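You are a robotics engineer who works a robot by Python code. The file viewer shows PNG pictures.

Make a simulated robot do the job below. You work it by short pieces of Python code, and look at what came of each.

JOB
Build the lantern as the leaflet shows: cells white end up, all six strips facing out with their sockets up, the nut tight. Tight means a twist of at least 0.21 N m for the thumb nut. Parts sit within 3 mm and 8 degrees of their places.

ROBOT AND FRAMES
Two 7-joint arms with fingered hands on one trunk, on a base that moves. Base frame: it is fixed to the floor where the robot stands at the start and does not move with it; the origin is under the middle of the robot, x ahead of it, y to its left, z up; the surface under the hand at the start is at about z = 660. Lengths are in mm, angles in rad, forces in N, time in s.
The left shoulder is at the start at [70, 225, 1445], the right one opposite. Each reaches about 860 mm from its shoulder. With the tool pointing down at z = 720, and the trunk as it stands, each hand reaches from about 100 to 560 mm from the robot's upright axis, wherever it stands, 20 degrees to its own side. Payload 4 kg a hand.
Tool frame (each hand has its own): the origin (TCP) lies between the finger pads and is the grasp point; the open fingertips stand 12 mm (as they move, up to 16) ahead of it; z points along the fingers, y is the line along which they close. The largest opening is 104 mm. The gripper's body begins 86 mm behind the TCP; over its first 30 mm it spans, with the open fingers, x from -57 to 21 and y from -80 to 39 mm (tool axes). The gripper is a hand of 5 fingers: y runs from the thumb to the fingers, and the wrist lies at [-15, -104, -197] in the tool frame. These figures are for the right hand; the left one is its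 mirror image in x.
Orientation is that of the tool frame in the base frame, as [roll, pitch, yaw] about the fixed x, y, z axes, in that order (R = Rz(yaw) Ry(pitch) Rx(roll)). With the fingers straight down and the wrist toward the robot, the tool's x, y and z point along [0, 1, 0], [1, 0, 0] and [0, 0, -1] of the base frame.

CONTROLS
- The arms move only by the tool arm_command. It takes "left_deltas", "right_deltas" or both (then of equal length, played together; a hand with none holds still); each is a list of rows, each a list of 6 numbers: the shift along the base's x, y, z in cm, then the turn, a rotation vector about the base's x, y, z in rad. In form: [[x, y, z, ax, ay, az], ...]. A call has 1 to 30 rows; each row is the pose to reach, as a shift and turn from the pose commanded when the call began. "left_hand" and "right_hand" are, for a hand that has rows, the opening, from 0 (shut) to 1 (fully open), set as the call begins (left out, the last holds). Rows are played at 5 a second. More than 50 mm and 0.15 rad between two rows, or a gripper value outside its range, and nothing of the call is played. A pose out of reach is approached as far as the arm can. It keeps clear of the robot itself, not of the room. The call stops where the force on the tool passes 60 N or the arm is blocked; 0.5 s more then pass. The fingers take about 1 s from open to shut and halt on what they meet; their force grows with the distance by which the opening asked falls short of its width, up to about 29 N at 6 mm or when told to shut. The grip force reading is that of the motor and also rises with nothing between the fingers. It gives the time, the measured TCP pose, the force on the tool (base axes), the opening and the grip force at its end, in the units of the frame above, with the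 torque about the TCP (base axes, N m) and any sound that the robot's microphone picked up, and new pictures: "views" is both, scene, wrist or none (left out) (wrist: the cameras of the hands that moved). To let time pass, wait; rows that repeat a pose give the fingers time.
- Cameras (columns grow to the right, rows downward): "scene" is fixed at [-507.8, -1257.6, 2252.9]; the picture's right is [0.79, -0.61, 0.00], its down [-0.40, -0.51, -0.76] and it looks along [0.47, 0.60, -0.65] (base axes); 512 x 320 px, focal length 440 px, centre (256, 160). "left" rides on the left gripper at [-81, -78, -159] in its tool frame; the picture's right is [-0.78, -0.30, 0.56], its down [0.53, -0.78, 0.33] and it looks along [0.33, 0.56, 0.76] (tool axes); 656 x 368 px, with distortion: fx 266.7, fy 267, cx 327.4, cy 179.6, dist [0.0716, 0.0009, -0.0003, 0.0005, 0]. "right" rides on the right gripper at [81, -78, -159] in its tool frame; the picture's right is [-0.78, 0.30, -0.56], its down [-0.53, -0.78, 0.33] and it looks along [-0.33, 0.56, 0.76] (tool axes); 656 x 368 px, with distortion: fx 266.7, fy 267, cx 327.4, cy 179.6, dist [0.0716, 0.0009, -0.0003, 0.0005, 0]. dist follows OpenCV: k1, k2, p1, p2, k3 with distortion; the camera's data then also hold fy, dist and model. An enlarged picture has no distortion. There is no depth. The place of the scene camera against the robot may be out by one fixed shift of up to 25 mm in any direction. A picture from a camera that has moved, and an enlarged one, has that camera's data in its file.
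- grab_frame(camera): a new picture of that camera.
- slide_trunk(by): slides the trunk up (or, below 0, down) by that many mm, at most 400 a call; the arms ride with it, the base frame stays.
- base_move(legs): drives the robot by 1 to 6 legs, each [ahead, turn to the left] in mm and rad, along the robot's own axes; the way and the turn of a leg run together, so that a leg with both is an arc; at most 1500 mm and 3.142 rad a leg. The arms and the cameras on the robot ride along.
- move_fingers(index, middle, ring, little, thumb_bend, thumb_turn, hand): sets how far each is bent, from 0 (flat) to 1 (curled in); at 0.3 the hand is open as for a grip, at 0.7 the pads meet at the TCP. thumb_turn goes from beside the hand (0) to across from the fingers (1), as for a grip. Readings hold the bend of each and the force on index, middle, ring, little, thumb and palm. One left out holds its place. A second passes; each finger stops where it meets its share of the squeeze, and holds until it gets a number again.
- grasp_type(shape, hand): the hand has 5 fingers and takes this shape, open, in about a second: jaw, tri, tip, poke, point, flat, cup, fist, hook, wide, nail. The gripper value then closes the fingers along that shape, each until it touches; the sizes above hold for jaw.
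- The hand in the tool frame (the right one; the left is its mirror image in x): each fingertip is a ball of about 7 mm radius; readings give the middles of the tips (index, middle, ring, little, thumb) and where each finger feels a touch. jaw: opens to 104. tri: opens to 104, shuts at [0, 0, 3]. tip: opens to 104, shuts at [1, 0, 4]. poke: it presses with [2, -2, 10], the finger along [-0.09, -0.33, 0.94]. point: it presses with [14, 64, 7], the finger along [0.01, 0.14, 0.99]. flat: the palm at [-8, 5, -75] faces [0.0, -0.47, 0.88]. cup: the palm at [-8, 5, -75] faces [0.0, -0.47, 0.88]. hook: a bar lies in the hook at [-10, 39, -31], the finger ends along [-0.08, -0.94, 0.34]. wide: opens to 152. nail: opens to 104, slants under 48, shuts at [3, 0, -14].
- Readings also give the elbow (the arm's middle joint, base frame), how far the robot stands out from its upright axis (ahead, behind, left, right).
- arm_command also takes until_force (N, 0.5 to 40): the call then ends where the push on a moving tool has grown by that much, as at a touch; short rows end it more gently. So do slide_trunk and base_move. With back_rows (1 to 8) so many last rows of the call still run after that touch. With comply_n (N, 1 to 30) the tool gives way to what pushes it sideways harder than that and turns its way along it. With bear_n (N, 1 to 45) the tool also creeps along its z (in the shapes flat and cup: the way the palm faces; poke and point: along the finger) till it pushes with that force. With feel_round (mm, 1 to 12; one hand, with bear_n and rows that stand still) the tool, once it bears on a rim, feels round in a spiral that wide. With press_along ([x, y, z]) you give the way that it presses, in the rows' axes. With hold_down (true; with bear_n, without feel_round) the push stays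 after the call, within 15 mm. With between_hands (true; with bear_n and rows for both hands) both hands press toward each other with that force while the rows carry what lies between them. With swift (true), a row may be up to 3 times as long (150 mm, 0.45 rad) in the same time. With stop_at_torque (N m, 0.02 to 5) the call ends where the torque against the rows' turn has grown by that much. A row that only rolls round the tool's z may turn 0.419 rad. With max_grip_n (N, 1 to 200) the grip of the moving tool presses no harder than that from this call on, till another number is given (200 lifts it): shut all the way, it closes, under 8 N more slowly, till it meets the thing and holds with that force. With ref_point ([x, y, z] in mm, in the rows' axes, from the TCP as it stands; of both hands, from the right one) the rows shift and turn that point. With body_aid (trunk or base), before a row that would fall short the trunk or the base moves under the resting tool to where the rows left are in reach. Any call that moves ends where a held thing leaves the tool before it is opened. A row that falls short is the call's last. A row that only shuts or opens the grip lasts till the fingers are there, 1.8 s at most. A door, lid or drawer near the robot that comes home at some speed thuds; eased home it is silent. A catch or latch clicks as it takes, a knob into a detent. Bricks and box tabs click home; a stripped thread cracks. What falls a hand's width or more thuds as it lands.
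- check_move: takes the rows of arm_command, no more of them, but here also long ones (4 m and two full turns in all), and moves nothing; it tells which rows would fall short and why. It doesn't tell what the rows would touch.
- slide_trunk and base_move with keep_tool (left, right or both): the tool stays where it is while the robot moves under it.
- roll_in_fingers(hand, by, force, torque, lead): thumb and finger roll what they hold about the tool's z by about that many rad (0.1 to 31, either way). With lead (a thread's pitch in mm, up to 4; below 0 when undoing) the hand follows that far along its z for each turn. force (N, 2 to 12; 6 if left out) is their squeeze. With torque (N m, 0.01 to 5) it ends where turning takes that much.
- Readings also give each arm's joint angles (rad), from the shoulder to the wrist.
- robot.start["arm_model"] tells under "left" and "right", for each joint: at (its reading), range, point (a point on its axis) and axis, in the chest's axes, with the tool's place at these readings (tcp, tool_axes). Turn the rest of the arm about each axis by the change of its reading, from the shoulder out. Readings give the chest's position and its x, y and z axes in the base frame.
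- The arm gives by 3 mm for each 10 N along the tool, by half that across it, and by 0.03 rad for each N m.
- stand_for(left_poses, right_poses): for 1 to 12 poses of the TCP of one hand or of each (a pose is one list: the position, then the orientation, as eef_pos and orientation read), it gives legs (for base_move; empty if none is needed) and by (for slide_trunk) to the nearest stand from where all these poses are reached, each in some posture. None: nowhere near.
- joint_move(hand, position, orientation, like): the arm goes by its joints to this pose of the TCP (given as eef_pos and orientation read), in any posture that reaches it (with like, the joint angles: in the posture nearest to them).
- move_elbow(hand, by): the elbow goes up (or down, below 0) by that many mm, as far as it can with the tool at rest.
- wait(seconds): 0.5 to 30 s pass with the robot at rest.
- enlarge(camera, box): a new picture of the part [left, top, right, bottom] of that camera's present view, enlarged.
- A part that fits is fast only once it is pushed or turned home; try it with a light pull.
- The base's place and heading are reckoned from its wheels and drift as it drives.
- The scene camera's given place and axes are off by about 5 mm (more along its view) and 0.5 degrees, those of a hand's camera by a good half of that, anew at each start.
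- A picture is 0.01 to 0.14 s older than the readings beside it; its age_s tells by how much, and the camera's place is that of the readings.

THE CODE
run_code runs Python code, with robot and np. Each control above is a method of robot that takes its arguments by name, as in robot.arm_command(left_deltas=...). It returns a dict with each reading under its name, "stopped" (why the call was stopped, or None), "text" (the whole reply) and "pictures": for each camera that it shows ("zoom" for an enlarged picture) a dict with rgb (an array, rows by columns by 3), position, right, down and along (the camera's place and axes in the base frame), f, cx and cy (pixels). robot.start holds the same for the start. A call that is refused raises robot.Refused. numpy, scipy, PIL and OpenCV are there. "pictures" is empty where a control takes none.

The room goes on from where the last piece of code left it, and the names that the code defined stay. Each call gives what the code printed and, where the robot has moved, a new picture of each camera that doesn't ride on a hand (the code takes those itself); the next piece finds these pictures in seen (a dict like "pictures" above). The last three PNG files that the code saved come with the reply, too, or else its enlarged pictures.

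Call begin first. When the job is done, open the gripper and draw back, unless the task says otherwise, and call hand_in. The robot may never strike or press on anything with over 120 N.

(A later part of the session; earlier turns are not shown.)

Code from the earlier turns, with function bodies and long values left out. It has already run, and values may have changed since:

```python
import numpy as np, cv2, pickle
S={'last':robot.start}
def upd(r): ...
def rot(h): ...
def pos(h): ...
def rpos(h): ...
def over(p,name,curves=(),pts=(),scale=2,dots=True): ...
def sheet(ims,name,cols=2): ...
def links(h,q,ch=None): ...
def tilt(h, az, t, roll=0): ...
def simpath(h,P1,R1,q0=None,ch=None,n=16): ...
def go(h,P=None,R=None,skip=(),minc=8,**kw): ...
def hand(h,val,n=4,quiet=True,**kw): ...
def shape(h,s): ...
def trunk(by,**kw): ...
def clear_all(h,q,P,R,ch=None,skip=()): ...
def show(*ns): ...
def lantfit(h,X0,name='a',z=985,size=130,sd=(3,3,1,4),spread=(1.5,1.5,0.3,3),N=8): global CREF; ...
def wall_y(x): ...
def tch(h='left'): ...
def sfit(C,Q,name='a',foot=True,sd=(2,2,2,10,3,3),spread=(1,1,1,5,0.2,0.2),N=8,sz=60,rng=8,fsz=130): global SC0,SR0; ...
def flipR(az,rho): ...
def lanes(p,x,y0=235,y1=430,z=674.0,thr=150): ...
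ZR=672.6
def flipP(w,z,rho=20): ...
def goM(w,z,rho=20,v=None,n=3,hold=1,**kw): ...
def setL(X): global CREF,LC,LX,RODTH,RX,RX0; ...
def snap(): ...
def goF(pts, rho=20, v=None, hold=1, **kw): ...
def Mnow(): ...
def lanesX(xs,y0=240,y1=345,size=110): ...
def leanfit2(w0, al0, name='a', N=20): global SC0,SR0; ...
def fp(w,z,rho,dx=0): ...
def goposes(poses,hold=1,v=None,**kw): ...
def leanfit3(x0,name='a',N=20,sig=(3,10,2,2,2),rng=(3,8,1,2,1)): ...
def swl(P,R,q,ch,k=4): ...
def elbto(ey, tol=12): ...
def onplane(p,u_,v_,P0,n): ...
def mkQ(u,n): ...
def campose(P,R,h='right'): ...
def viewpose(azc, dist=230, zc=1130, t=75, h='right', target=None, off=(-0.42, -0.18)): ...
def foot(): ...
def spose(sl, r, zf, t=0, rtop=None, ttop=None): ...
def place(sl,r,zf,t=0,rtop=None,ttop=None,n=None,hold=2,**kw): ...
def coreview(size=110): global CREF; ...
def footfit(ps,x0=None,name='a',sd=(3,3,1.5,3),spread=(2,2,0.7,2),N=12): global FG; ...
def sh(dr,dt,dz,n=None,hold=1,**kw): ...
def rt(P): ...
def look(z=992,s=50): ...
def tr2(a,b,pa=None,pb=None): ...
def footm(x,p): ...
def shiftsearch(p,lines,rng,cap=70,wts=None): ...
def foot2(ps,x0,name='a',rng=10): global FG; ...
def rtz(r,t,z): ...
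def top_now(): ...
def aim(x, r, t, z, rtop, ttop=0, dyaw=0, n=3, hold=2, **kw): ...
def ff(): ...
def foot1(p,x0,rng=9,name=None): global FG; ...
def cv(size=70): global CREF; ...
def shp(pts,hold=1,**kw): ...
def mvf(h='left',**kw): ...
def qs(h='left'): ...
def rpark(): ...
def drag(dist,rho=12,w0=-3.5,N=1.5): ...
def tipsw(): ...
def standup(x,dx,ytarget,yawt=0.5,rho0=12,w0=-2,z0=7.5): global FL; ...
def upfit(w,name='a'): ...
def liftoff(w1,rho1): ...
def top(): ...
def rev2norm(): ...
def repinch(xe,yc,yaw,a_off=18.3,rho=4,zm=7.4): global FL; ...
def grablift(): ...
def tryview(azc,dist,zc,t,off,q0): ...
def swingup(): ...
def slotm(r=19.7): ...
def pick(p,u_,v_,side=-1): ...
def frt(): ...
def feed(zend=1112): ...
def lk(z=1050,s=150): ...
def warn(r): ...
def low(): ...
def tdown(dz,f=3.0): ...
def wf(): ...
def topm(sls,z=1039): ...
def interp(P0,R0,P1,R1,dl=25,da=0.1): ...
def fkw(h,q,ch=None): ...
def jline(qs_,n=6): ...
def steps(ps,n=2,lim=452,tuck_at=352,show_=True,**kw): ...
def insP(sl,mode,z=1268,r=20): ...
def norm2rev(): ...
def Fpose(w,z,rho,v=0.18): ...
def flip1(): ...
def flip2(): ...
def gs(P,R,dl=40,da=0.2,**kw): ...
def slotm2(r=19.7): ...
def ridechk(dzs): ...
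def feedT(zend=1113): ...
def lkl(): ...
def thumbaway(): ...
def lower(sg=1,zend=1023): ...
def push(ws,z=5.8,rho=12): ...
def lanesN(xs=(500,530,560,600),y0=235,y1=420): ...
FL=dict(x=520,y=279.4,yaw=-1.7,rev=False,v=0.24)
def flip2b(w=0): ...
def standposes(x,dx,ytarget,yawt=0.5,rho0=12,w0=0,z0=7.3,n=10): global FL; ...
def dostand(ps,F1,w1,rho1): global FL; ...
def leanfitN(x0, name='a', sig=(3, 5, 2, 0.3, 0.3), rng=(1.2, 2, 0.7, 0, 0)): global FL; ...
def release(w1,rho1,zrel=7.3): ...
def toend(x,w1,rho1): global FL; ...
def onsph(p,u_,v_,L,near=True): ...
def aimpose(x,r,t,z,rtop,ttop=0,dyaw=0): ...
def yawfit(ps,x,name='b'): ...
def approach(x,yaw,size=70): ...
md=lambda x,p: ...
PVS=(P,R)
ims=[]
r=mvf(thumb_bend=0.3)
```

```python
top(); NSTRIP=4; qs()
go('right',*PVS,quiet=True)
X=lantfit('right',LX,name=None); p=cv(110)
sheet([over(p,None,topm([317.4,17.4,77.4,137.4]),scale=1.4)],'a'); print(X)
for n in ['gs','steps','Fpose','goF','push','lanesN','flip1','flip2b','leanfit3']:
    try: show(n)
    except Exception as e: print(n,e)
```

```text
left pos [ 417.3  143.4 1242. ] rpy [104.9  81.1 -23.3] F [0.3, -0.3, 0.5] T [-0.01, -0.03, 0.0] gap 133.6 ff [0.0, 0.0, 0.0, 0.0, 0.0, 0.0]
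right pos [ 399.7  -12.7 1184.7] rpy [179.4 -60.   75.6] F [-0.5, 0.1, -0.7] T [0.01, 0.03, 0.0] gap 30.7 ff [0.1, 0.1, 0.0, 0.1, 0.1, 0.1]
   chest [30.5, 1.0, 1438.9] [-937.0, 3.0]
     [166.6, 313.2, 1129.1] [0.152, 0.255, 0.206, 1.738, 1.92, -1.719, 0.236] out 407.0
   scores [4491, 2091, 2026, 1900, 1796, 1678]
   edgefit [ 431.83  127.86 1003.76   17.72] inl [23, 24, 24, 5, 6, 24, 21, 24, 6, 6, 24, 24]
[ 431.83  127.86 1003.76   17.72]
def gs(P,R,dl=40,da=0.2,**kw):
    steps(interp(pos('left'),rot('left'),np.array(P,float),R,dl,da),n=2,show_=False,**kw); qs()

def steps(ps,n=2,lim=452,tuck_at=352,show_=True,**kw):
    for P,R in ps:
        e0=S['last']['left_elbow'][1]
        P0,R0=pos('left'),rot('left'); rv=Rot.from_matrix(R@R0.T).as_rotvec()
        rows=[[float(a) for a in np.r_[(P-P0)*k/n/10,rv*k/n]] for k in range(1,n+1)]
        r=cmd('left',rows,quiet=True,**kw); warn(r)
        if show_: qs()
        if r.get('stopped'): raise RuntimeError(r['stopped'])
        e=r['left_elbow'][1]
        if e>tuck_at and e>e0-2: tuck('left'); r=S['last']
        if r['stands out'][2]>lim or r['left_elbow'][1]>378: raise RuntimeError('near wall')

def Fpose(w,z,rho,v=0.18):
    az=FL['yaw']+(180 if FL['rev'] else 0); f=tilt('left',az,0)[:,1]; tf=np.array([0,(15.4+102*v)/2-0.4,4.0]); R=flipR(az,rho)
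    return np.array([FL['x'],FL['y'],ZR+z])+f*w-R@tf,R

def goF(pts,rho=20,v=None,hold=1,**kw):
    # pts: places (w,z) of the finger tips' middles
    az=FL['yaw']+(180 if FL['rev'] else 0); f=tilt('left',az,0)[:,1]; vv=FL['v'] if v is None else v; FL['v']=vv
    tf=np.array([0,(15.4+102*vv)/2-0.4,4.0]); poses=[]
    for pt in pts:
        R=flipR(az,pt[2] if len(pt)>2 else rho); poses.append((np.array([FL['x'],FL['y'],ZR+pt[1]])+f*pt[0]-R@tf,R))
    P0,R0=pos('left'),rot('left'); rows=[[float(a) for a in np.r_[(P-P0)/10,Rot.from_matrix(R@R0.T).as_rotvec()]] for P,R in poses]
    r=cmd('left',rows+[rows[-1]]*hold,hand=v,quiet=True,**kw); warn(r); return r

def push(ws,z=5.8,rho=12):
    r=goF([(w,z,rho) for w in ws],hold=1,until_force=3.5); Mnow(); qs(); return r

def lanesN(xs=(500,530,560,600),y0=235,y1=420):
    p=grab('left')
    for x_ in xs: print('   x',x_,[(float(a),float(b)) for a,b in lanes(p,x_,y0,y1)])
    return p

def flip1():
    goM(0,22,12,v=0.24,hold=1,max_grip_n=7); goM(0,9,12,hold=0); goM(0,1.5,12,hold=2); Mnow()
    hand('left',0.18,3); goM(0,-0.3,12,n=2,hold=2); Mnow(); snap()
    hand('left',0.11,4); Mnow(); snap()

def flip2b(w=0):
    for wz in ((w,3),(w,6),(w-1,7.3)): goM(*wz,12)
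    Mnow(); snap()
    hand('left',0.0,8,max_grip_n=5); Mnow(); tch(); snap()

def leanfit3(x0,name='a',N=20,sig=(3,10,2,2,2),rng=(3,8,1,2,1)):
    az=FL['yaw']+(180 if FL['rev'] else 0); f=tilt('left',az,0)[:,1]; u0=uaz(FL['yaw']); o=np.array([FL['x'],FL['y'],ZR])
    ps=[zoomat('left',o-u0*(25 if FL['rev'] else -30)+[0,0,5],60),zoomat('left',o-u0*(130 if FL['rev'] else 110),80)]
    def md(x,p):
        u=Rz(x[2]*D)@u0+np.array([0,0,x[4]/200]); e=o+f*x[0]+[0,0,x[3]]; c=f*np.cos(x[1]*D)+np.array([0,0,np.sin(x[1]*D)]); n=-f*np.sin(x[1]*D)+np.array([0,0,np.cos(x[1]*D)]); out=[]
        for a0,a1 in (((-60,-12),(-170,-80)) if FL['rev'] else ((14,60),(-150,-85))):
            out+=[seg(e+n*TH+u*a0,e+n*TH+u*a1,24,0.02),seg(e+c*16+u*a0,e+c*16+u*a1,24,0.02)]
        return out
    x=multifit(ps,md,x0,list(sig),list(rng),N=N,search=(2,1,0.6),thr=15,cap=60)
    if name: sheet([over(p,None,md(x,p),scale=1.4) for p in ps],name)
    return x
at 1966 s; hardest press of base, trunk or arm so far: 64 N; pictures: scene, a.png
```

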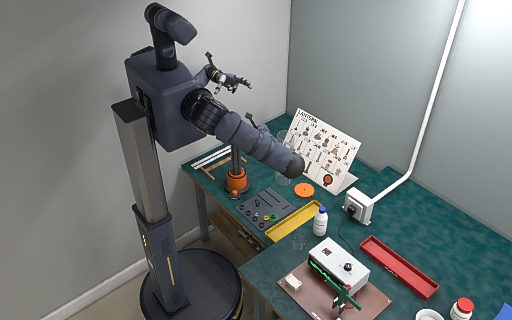

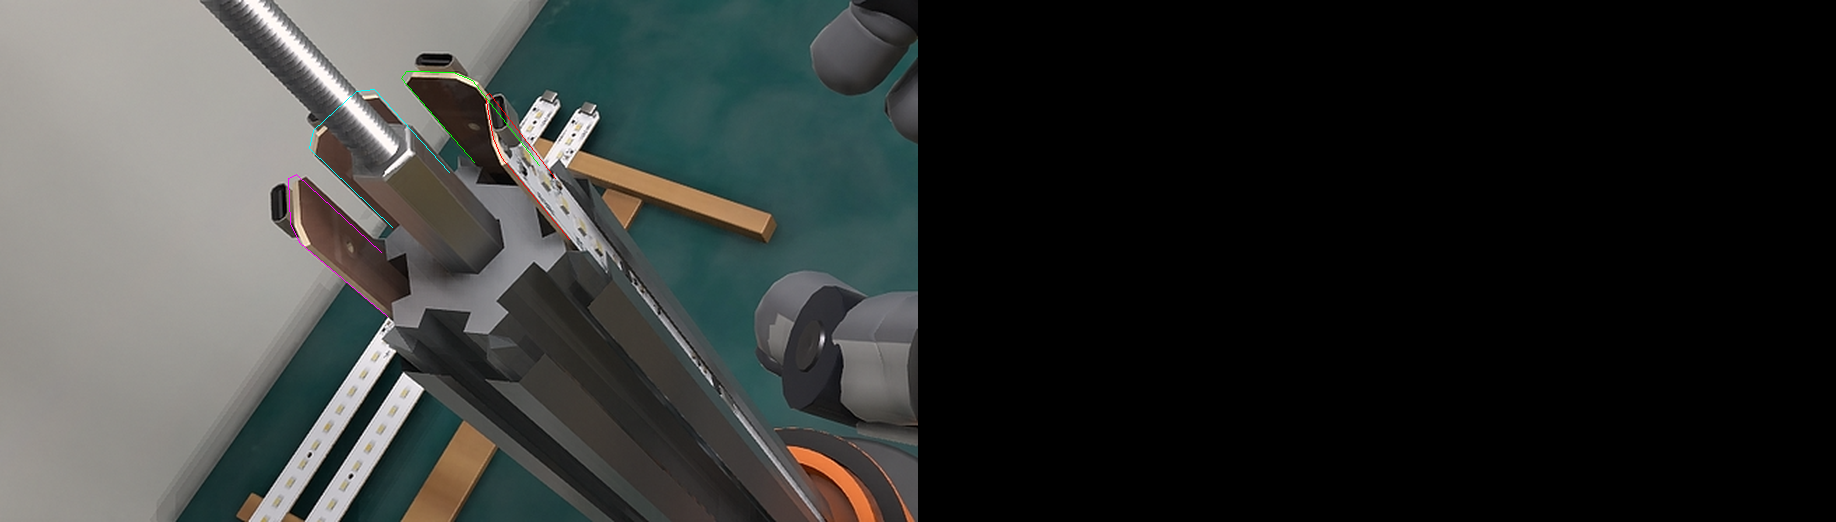

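```python
setL([432.2,127.0,1004.3,17.6]); rpark()
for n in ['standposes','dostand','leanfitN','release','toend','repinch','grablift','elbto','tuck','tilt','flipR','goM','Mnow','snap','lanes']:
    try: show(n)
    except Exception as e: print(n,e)
print(FL,ZR)
```

```text
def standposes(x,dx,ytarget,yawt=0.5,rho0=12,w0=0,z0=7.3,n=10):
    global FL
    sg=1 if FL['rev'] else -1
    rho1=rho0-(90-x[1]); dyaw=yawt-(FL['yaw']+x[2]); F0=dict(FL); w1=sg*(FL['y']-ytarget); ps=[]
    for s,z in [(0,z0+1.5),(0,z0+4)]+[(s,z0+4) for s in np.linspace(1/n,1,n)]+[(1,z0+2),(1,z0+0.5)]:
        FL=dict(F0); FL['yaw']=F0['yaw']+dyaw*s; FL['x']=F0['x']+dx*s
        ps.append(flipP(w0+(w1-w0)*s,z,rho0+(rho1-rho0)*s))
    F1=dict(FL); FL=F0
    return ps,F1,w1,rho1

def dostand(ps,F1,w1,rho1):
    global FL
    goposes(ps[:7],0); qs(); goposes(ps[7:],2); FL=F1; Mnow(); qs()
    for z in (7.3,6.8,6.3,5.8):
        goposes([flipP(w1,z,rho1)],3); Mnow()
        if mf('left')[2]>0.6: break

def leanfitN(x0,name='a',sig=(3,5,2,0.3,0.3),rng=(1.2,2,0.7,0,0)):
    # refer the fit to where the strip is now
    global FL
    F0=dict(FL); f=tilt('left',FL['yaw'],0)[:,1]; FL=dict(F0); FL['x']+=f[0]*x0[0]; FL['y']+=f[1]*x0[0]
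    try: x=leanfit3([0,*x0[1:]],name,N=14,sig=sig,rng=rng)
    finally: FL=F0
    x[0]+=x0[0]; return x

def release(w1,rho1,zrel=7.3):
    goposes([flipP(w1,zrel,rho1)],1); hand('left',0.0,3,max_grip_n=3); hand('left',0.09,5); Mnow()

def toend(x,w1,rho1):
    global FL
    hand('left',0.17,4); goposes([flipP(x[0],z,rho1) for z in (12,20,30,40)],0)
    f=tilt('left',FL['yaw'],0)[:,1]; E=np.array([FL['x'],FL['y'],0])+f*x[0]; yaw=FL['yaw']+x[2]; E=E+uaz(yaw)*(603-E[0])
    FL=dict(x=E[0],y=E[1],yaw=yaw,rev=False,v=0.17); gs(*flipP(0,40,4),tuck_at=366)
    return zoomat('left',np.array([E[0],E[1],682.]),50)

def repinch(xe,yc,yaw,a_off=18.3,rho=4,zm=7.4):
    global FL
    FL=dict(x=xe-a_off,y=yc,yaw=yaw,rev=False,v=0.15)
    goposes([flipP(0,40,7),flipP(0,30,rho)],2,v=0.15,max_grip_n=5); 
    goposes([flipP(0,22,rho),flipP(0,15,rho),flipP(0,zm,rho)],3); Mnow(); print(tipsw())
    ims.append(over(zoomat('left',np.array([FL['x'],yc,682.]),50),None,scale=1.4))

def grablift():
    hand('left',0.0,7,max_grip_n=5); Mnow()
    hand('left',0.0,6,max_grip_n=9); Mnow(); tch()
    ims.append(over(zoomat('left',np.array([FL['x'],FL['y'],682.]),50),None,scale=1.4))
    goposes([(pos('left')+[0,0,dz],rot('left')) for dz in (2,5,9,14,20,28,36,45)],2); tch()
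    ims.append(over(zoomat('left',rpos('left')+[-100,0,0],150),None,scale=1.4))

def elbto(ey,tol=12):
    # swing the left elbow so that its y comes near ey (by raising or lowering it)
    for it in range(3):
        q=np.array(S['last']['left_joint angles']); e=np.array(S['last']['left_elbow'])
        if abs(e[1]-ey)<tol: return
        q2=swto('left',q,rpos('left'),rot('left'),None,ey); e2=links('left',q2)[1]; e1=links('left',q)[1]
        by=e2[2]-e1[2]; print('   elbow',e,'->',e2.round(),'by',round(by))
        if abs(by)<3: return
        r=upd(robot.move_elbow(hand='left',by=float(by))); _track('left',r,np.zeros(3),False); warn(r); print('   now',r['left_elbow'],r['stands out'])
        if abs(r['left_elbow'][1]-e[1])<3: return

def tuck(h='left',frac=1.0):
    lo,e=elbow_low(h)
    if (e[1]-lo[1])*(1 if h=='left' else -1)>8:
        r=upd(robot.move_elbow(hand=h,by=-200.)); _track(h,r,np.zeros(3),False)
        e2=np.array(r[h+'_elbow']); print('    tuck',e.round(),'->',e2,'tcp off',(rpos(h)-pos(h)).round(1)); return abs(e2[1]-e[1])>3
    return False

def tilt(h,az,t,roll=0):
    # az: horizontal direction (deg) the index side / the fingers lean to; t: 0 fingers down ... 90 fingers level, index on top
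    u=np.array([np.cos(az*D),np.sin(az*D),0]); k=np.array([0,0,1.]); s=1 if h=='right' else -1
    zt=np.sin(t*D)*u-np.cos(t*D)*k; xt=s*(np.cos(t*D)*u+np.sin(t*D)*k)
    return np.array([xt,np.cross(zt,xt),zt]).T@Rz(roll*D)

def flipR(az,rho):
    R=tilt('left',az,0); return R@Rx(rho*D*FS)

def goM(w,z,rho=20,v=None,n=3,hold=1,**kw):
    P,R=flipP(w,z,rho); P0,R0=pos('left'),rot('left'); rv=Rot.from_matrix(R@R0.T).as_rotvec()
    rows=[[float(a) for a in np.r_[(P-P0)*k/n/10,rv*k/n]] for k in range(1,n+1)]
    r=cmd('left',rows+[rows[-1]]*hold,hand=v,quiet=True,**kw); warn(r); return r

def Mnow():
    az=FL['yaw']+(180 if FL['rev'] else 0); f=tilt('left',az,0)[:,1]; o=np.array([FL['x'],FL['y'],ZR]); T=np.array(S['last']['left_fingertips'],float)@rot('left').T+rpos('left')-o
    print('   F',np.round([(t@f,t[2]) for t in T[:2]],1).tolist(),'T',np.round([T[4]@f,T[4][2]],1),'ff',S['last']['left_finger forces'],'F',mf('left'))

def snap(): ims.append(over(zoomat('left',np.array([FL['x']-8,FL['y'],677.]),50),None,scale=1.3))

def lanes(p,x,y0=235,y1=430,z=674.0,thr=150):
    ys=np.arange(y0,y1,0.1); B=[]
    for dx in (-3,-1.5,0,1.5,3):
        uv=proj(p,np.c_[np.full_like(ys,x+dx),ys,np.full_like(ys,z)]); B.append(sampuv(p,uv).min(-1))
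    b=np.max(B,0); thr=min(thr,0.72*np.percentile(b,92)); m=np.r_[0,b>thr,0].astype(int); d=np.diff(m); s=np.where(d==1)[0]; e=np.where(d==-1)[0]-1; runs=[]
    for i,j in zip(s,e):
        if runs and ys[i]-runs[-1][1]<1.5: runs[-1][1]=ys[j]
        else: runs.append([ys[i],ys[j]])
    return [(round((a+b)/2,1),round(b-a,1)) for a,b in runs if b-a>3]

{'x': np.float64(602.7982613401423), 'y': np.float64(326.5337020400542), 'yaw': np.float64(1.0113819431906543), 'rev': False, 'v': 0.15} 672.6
at 1968 s; hardest press of base, trunk or arm so far: 64 N; pictures: scene
```

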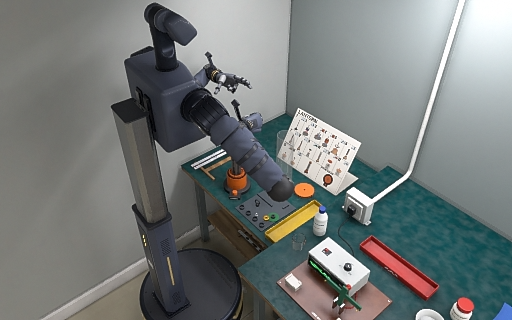

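```python
shape('left','tri'); hand('left',0.18,4)
gs([500,130,1250],tilt('left',-105,72)); gs([570,150,1240],tilt('left',-85,55)); gs([600,190,1110],tilt('left',-50,20)); gs([600,270,1040],tilt('left',-15,0))
ridechk([-120,-244])
```

```text
[185.2, 327.8, 1136.1] [0.202, 0.309, 0.159, 1.936, 1.473, -1.417, 0.485] out 400.0
     [208.9, 335.1, 1151.4] [0.29, 0.34, 0.059, 2.016, 0.969, -1.328, 0.716] out 399.0
     [218.1, 296.2, 1142.1] [0.316, 0.237, -0.311, 1.918, -0.077, -1.546, 1.133] out 362.0
     [272.3, 270.1, 1164.0] [0.497, 0.162, -0.354, 1.456, -0.36, -1.864, 1.45] out 338.0
-120 [{'rod': 24, 'core': 20, 'strips': 21}, {}]
-244 [{'rod': 24, 'core': 4, 'strips': 3}, {}]
at 1984 s; hardest press of base, trunk or arm so far: 64 N; pictures: scene
```

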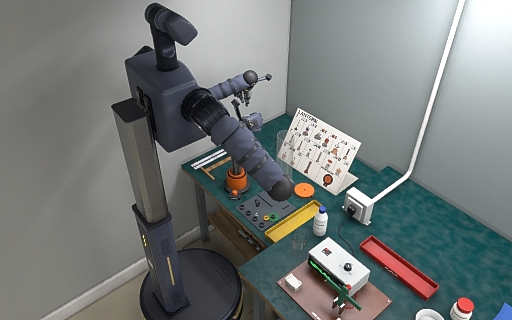

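```python
gs([540,340,1040],flipR(2.4,6),tuck_at=366); elbto(338); ridechk([-120,-244]); qs()
```

```text
[236.6, 298.2, 1151.4] [0.374, 0.237, -0.14, 1.613, -0.293, -1.995, 1.539] out 401.0
   elbow [ 236.6  298.2 1151.4] -> [ 237.  293. 1149.] by -2
-120 [{}, {}]
-244 [{'core': 65, 'strips': 65}, {}]
     [236.6, 298.2, 1151.4] [0.374, 0.237, -0.14, 1.613, -0.293, -1.995, 1.539] out 401.0
at 1987 s; hardest press of base, trunk or arm so far: 64 N; pictures: scene
```

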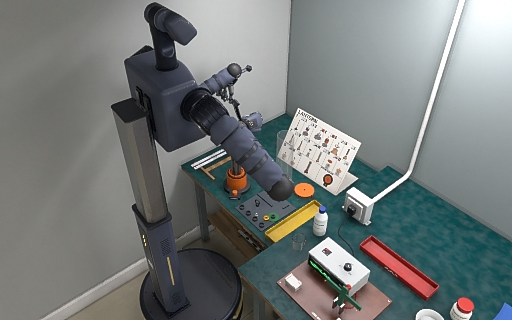

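```python
trunk(1196-S['last']['chest position'][2]); gs([490,345,735],flipR(2.4,6),tuck_at=366); elbto(338)
def clr(h='left'): print({k:round(v) for k,v in clear_all(h,np.array(S['last'][h+'_joint angles']),rpos(h),rot(h)).items() if v<80})
clr(); p=lanesN((440,474,500,530,560,600),300,430); sheet([over(p,None,[],scale=1.4)],'a')
```

```text
left pos [541.5 340.4 791.9] rpy [-174.     0.  -177.7] F [0.4, -0.4, 0.3] T [-0.02, 0.06, 0.02] gap 20.3 ff [0.0, 0.1, 0.0, 0.0, 0.0, 0.0]
right pos [403.1 -10.9 936.8] rpy [179.6 -59.8  75.1] F [-0.5, -0.6, 0.6] T [0.02, 0.04, 0.04] gap 30.7 ff [0.1, 0.0, 0.0, 0.0, 0.0, 0.1]
   chest [28.8, -0.8, 1197.0] [-690.0, 250.0]
     [175.4, 304.2, 883.1] [0.171, 0.244, -0.115, 1.686, -0.291, -1.883, 1.6] out 406.0
   elbow [175.4 304.2 883.1] -> [180. 341. 899.] by 14
   now [179.2, 335.9, 894.3] [489.0, 270.0, 410.0, 530.0]
{'rod': 80, 'core': 60, 'strips': 60, 'table': 58, 'wall': 51}
   x 440 [(373.4, 16.0)]
   x 474 [(381.7, 30.9), (407.3, 4.0), (415.2, 6.6)]
   x 500 [(376.2, 16.1), (404.5, 16.3)]
   x 530 [(377.2, 16.5), (405.5, 16.5)]
   x 560 [(378.5, 16.5), (406.7, 16.5)]
   x 600 [(380.1, 16.7), (408.3, 16.6)]
at 1993 s; hardest press of base, trunk or arm so far: 64 N; pictures: scene, a.png
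```

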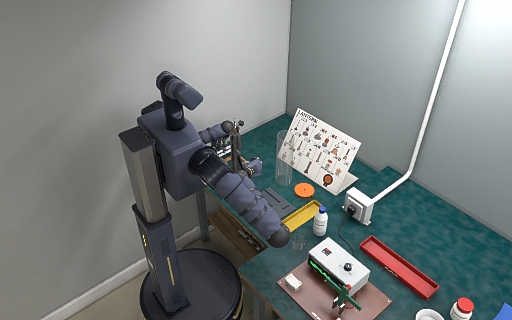

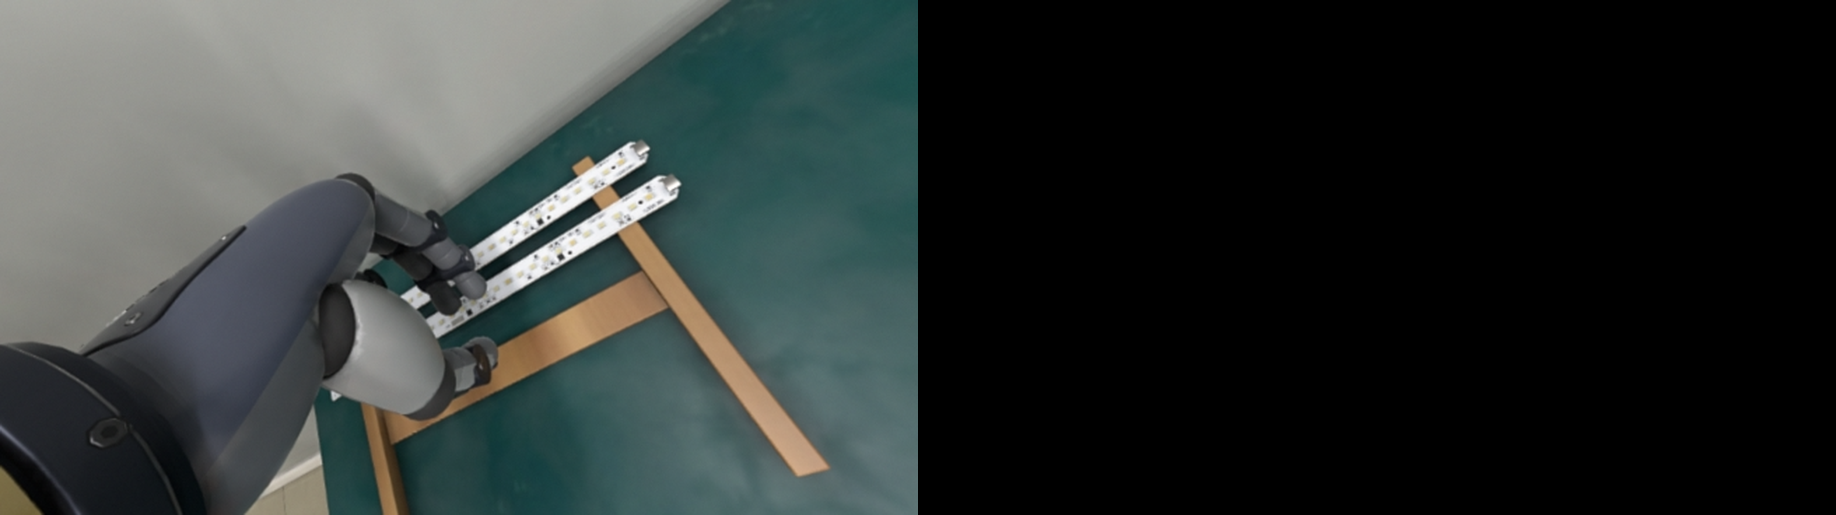

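```python
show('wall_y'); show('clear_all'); print([wall_y(x_) for x_ in (180,300,474,600)])
q0=np.array(S['last']['left_joint angles'])
for y_,w in ((375.15,14.2),(403.4,16)):
    FL=dict(x=474,y=y_,yaw=2.3,rev=False,v=0.18)
    for rho in (12,6,0,-6):
        P,R=Fpose(w,5.8,rho); sp=simpath('left',P,R,q0,None,8); q=sp[-1][0]
        print(y_,rho,P.round(),round(sp[-1][1],2),links('left',q)[1].round(),q.round(2),{k:round(v) for k,v in clear_all('left',q,P,R).items() if v<70})
```

```text
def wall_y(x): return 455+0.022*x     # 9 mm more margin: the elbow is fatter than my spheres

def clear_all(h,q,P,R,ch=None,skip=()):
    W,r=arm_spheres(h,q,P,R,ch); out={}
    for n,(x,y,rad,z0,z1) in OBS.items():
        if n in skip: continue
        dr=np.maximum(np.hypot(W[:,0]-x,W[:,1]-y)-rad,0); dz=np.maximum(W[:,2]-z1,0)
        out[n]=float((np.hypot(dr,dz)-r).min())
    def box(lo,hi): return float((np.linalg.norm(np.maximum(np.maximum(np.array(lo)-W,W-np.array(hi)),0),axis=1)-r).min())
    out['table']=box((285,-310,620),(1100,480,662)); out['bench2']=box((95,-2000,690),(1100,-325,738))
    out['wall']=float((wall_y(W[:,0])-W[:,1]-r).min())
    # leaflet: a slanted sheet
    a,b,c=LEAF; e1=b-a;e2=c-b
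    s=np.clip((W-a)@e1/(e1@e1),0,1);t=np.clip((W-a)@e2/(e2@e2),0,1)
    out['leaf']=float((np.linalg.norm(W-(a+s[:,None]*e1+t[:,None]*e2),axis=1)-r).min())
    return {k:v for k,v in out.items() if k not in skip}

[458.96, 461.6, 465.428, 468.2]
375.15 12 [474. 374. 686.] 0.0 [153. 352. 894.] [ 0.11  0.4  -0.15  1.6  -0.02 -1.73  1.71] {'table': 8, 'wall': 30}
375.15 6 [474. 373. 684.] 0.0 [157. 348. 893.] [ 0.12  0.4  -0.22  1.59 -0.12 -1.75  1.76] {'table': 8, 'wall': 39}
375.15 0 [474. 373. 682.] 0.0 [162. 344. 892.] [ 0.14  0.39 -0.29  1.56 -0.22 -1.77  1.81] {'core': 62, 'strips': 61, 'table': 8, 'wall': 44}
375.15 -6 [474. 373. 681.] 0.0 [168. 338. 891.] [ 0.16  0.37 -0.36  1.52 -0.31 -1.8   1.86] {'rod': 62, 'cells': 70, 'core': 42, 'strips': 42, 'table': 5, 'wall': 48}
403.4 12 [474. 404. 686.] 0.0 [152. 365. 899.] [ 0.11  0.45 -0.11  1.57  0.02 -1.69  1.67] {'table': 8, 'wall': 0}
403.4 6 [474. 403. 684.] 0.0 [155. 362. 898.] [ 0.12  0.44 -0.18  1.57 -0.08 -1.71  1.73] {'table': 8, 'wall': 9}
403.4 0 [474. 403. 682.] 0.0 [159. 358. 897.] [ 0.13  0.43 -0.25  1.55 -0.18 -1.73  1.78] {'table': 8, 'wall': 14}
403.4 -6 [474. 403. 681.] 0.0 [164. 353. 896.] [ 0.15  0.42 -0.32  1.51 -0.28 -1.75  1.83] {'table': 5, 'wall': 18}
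at 1993 s; hardest press of base, trunk or arm so far: 64 N; pictures: none, as the robot has not moved
```

```python
FL=dict(x=474,y=375.15,yaw=2.3,rev=False,v=0.18); ims=[]
gs(*Fpose(14.2,35,10),tuck_at=366)
r=goF([(14.2,25),(14.2,16),(14.2,11)],rho=10,hold=2,until_force=3); Mnow(); snap()
r=goF([(14.2,8),(14.2,6)],rho=10,hold=2,until_force=2.5); Mnow(); snap(); qs(); sheet(ims,'a')
```

```text
[156.7, 353.9, 893.9] [0.122, 0.412, -0.147, 1.676, -0.044, -1.819, 1.696] out 436.0
   F [[13.1, 12.0], [12.8, 12.1]] T [-20.1  18.7] ff [0.1, 0.0, 0.0, 0.0, 0.0, 0.0] F [ 0.24 -0.15 -0.05]
   F [[12.8, 6.2], [12.6, 6.3]] T [-20.4  13.1] ff [0.0, 0.1, 0.0, 0.1, 0.0, 0.1] F [-0.08  0.    0.18]
     [153.4, 345.4, 890.4] [0.11, 0.389, -0.154, 1.602, -0.059, -1.73, 1.716] out 436.0
at 1996 s; hardest press of base, trunk or arm so far: 64 N; pictures: scene, a.png
```

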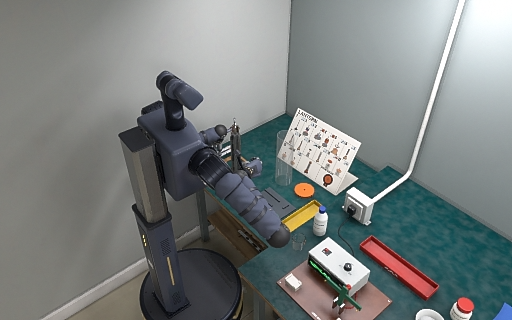

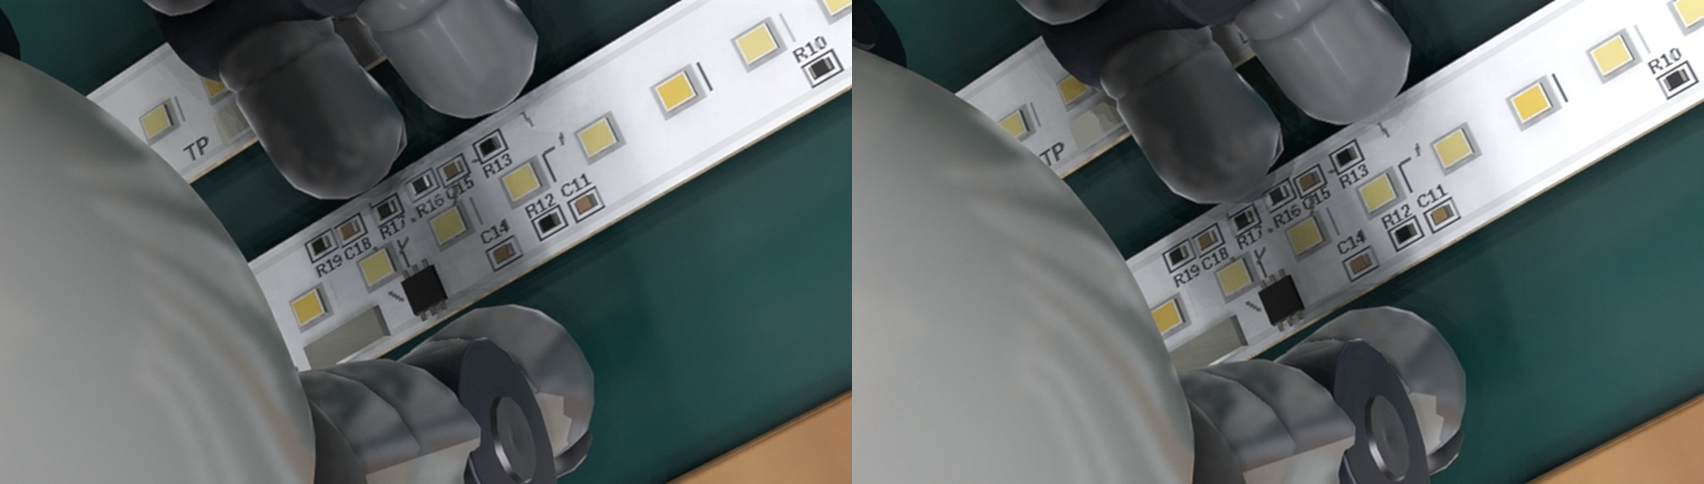

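```python
q0=np.array(S['last']['left_joint angles']); P,R=Fpose(-81,5.8,12); sp=simpath('left',P,R,q0,None,6); q=sp[-1][0]
print(links('left',q)[1].round(),{k:round(v) for k,v in clear_all('left',q,P,R).items() if v<70})
ims=[]; push(np.arange(10,-35,-6)); clr(); lanesN((440,500,530,560,600),235,420); elbto(340)
```

```text
[166. 299. 879.] {'rod': 33, 'base': 61, 'cells': 57, 'core': 13, 'strips': 13, 'table': 8}
   F [[-32.4, 5.6], [-32.7, 5.7]] T [-65.4  13.6] ff [0.0, 0.0, 0.0, 0.0, 0.0, 0.1] F [0.6 0.4 0.1]
     [156.2, 330.4, 883.7] [0.122, 0.333, -0.209, 1.627, -0.08, -1.775, 1.766] out 396.0
{'rod': 79, 'core': 59, 'strips': 59, 'table': 7, 'wall': 63}
   x 440 [(327.2, 45.9)]
   x 500 [(330.5, 16.6), (405.1, 16.9)]
   x 530 [(331.7, 16.9), (406.4, 16.8)]
   x 560 [(332.9, 16.7), (407.7, 17.0)]
   x 600 [(334.6, 16.7), (409.2, 16.7)]
at 1998 s; hardest press of base, trunk or arm so far: 64 N; pictures: scene
```

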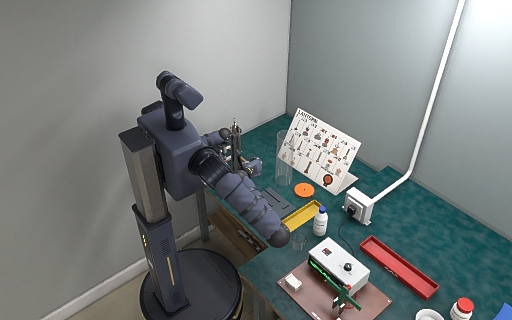

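```python
push(np.arange(-38,-58,-6)); clr(); elbto(345,6); clr(); Mnow()
push(np.arange(-62,-83,-5)); clr(); elbto(345,6); clr(); Mnow()
goF([(-80,6),(-78,12),(-78,25),(-78,35)],rho=12); lanesN((440,500,530,560,600),235,420); qs()
```

```text
F [[-56.2, 6.6], [-56.5, 6.8]] T [-89.2  14.6] ff [0.0, 0.1, 0.0, 0.0, 0.0, 0.0] F [ 0.1 -0.4  0.8]
     [162.5, 313.6, 880.8] [0.134, 0.293, -0.239, 1.627, -0.113, -1.799, 1.789] out 382.0
{'rod': 57, 'cells': 77, 'core': 37, 'strips': 36, 'table': 8, 'wall': 76}
   elbow [162.5 313.6 880.8] -> [171. 344. 895.] by 12
   now [170.7, 337.5, 891.6] [480.0, 270.0, 410.0, 531.0]
   elbow [170.7 337.5 891.6] -> [172. 344. 894.] by 3
   now [170.7, 337.5, 891.6] [481.0, 270.0, 410.0, 531.0]
{'rod': 56, 'cells': 77, 'core': 36, 'strips': 36, 'table': 8, 'wall': 54}
   F [[-57.1, 6.6], [-57.4, 6.8]] T [-90.1  14.6] ff [0.1, 0.0, 0.0, 0.0, 0.0, 0.0] F [-0.2 -0.2  0.8]
   F [[-81.6, 5.9], [-81.9, 6.1]] T [-114.6   13.9] ff [0.0, 0.0, 0.0, 0.0, 0.0, 0.1] F [-0.6 -0.4  0.1]
     [175.1, 322.0, 885.9] [0.173, 0.323, -0.361, 1.627, -0.052, -1.834, 1.902] out 394.0
{'rod': 33, 'base': 60, 'cells': 57, 'core': 13, 'strips': 13, 'table': 8, 'wall': 69}
   elbow [175.1 322.  885.9] -> [182. 343. 897.] by 10
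   now [178.3, 335.9, 892.7] [483.0, 270.0, 408.0, 531.0]
   elbow [178.3 335.9 892.7] -> [184. 347. 900.] by 7
   now [184.1, 344.9, 898.7] [484.0, 270.0, 421.0, 530.0]
{'rod': 33, 'base': 60, 'cells': 57, 'core': 13, 'strips': 13, 'table': 7, 'wall': 46}
   F [[-81.9, 5.5], [-82.2, 5.7]] T [-114.9   13.5] ff [0.0, 0.0, 0.0, 0.0, 0.0, 0.0] F [ 0.6  0.2 -0.1]
   x 440 [(282.8, 5.8), (403.0, 16.9)]
   x 500 [(281.4, 16.6), (405.2, 16.8)]
   x 530 [(283.3, 16.7), (406.3, 16.8)]
   x 560 [(285.1, 16.6), (407.5, 16.7)]
   x 600 [(287.6, 16.8), (409.0, 16.6)]
     [183.1, 351.8, 903.2] [0.216, 0.417, -0.435, 1.707, 0.072, -1.913, 1.969] out 426.0
at 2005 s; hardest press of base, trunk or arm so far: 64 N; pictures: scene
```

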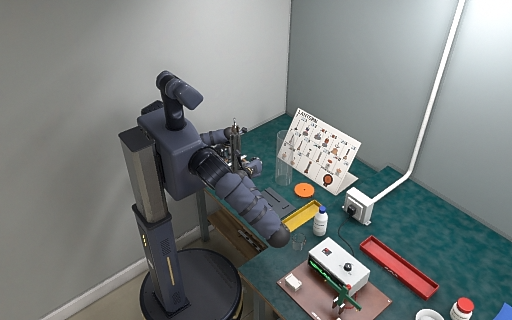

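```python
FL=dict(x=520,y=282.65,yaw=3.55,rev=False,v=0.24); ims=[]
gs(*flipP(0,36,12),tuck_at=366); clr(); flip1(); clr(); qs(); sheet(ims,'a')
```

```text
[221.8, 337.8, 910.3] [0.34, 0.377, -0.457, 1.538, 0.073, -1.876, 1.967] out 413.0
{'rod': 57, 'core': 37, 'strips': 37, 'table': 34, 'wall': 56}
   F [[18.2, -1.3], [19.0, -1.2]] T [-20.3   6.6] ff [0.1, 0.0, 0.0, 0.1, 0.0, 0.0] F [ 0.08  0.21 -0.15]
   F [[15.6, -4.4], [16.3, -4.3]] T [-16.4   3.9] ff [0.0, 0.0, 0.0, 0.0, 0.0, 0.0] F [ 0.71  0.11 -0.14]
STOPPED stopped in row 4 (left hand): the held thing left the tool; the commanded pose is now the measured one
   F [[12.7, -3.8], [12.6, -3.9]] T [-12.6   3. ] ff [0.0, 0.1, 0.0, 0.1, 0.0, 0.0] F [-0.02 -0.02  0.41]
{'rod': 58, 'base': 79, 'cells': 68, 'core': 38, 'strips': 38, 'table': -2, 'wall': 63}
     [217.7, 331.6, 905.8] [0.326, 0.356, -0.469, 1.435, 0.051, -1.766, 1.972] out 406.0
at 2015 s; hardest press of base, trunk or arm so far: 64 N; pictures: scene, a.png
```

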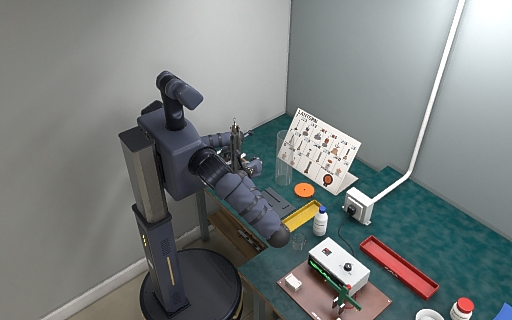

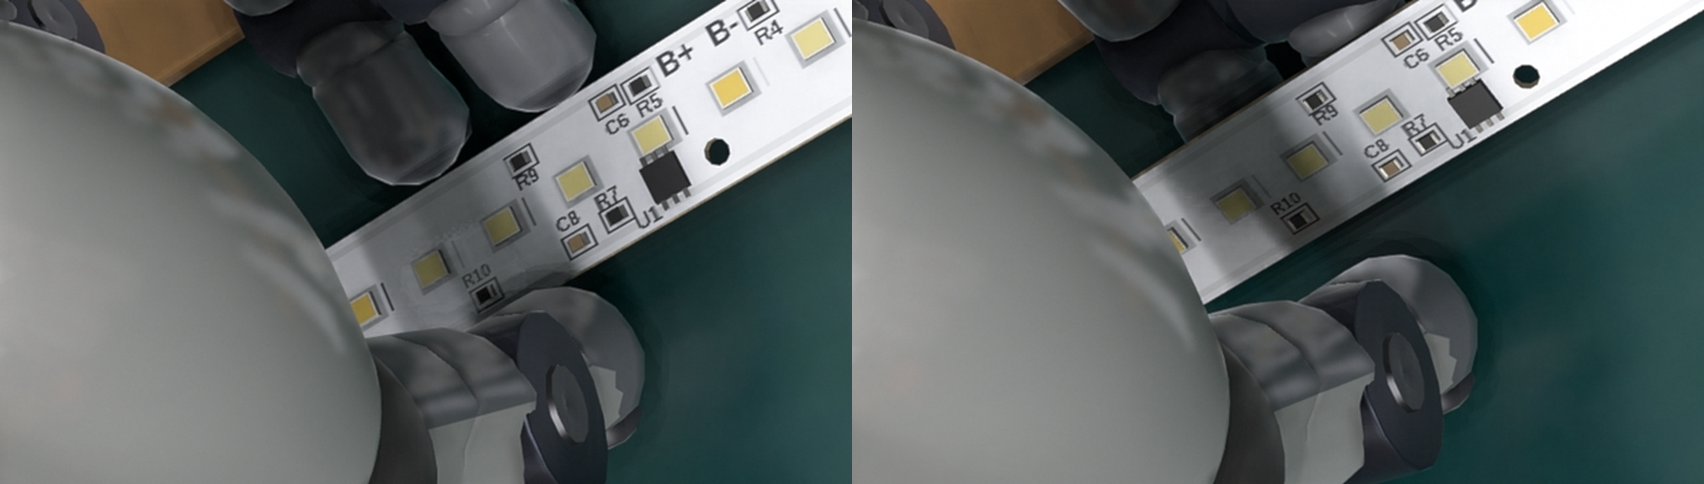

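```python
x=leanfit3([-4,25,0,0,0],sig=(3,10,2,1,1),rng=(3,10,1,0.5,0.5)); print(x); Mnow(); print(pos('left'),flipP(0,-0.3,12)[0])
```

```text
scores [3822, 3768, 3765, 1069, 1043, 1035]
   edgefit [ 0.66 41.37 -0.35  0.98  1.43] inl [24, 24, 0, 0, 0, 0, 14, 1]
[ 0.66 41.37 -0.35  0.98  1.43]
   F [[12.7, -3.8], [12.6, -3.9]] T [-12.6   3. ] ff [0.0, 0.1, 0.0, 0.1, 0.0, 0.0] F [-0.02 -0.02  0.41]
[519.9 283.4 675.7] [519.95 283.4  675.82]
at 2015 s; hardest press of base, trunk or arm so far: 64 N; pictures: a.png
```

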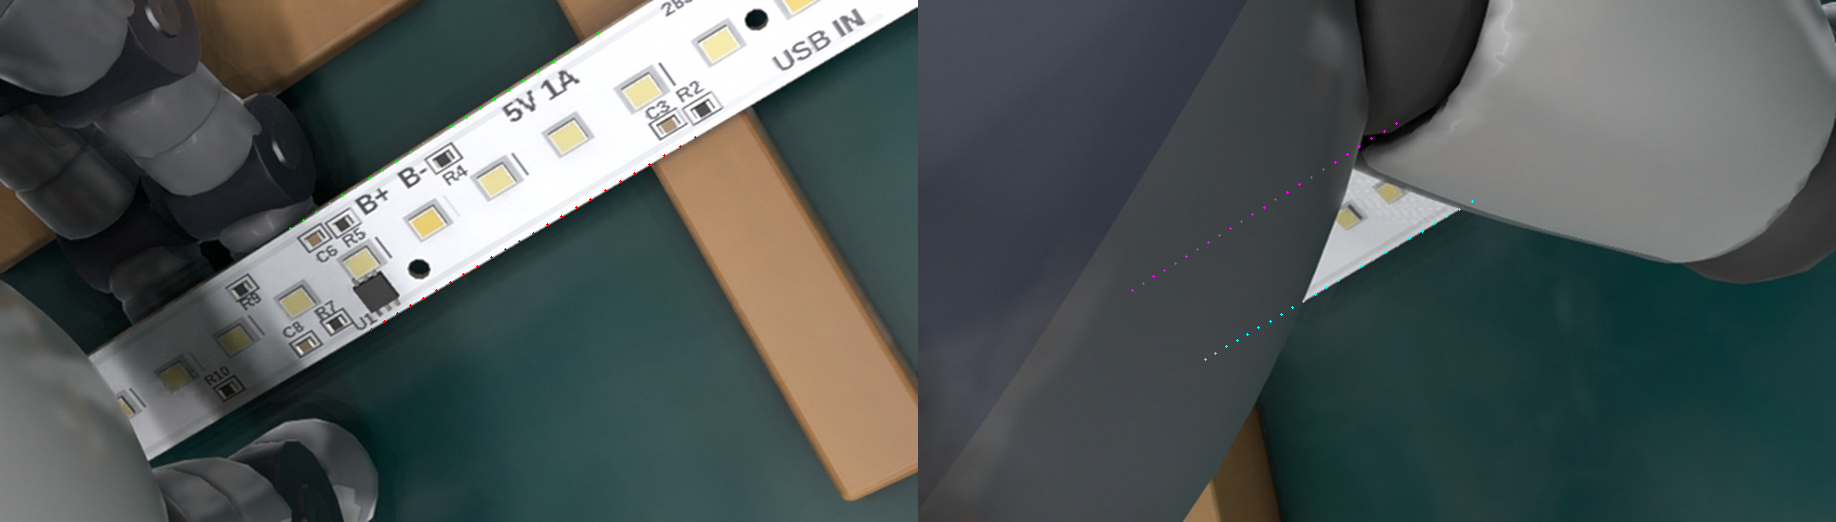

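```python
ims=[]; flip2b(1); x=leanfit3([-2,70,-0.3,0,0],name='b',sig=(3,10,2,0.5,0.5),rng=(2,8,1,0.3,0.3)); print(x); sheet(ims,'a')
```

```text
F [[14.5, 4.8], [14.9, 5.2]] T [-10.9  11.8] ff [0.0, 0.0, 0.1, 0.1, 0.1, 0.1] F [-0.8  0.8 -0.1]
   F [[7.2, 6.9], [6.1, 7.3]] T [-6.  10.8] ff [1.6, 2.6, 0.1, 0.0, 4.2, 0.0] F [-0.05 -0.1   0.05]
   tips [[-9.3, 5.7, 3.6], [9.3, 4.6, 3.6]] [0.0, -8.0, 2.6] touch [[-8.3, 1.1, 3.1], [7.4, -0.7, 3.4], None, None, [0.0, -2.0, 2.9]] ff [1.6, 2.6, 0.1, 0.0, 4.2, 0.0]
   scores [1759, 1742, 1679, 1670, 1665, 1655]
   edgefit [ 0.5  76.62  0.72 -0.37  0.12] inl [11, 11, 0, 0, 0, 0, 6, 0]
[ 0.5  76.62  0.72 -0.37  0.12]
at 2020 s; hardest press of base, trunk or arm so far: 64 N; pictures: scene, b.png, a.png
```

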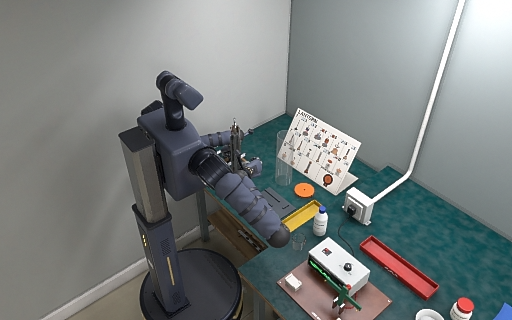

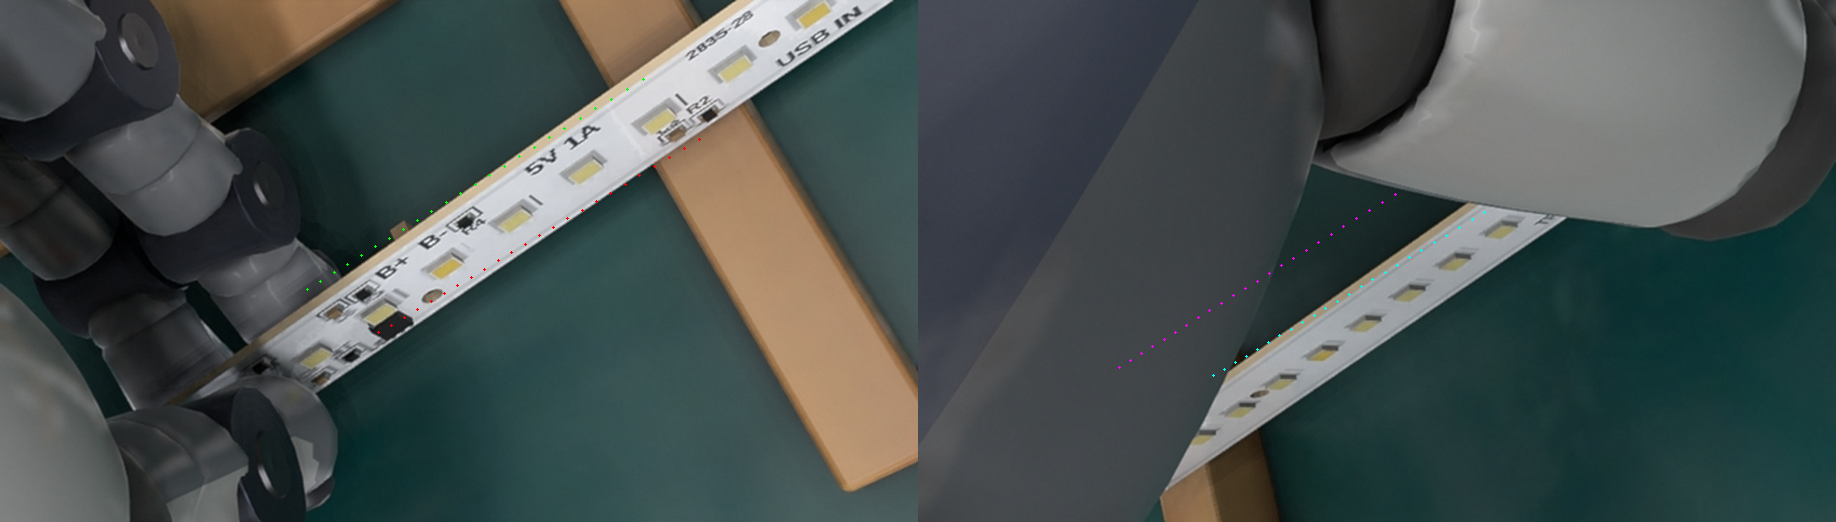

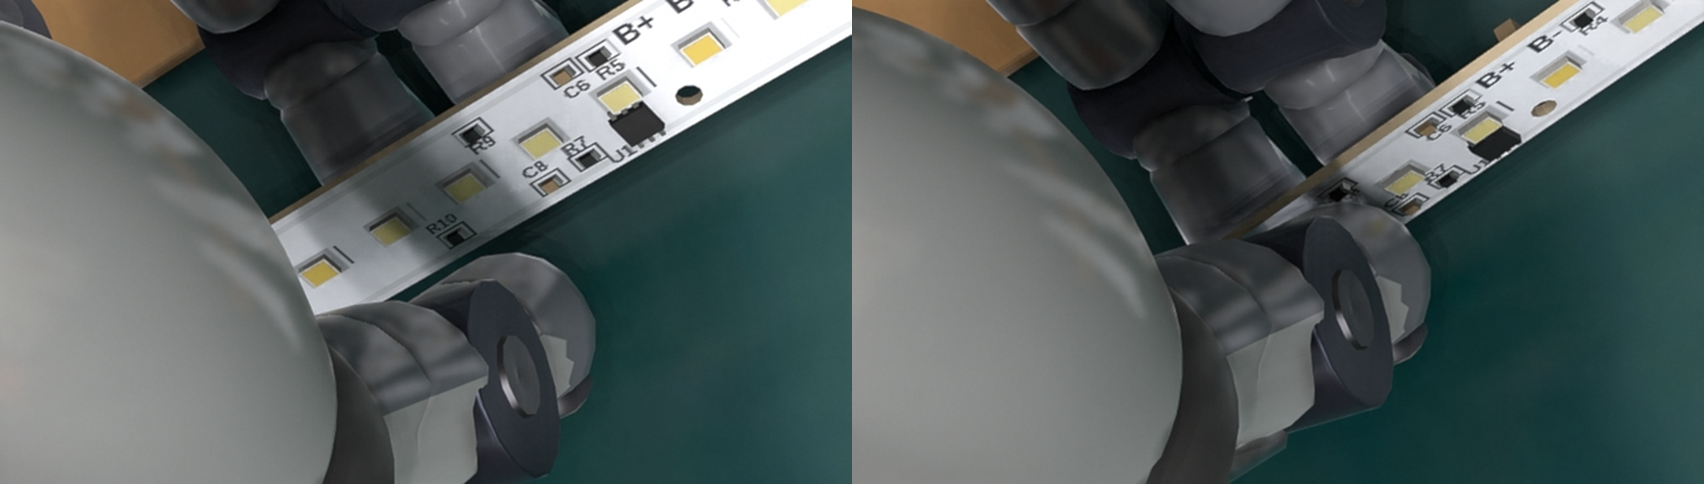

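```python
x=leanfit3([-1.5,77,4,0,0],name='b',N=30,sig=(3,10,2,0.5,0.5),rng=(1.5,6,1.2,0.3,0.3)); print(x)
```

```text
scores [5288, 5287, 5287, 5286, 5281, 5267]
   edgefit [-2.1  74.41  3.91 -0.28 -0.17] inl [24, 24, 0, 0, 0, 0, 24, 16]
[-2.1  74.41  3.91 -0.28 -0.17]
at 2020 s; hardest press of base, trunk or arm so far: 64 N; pictures: b.png
```

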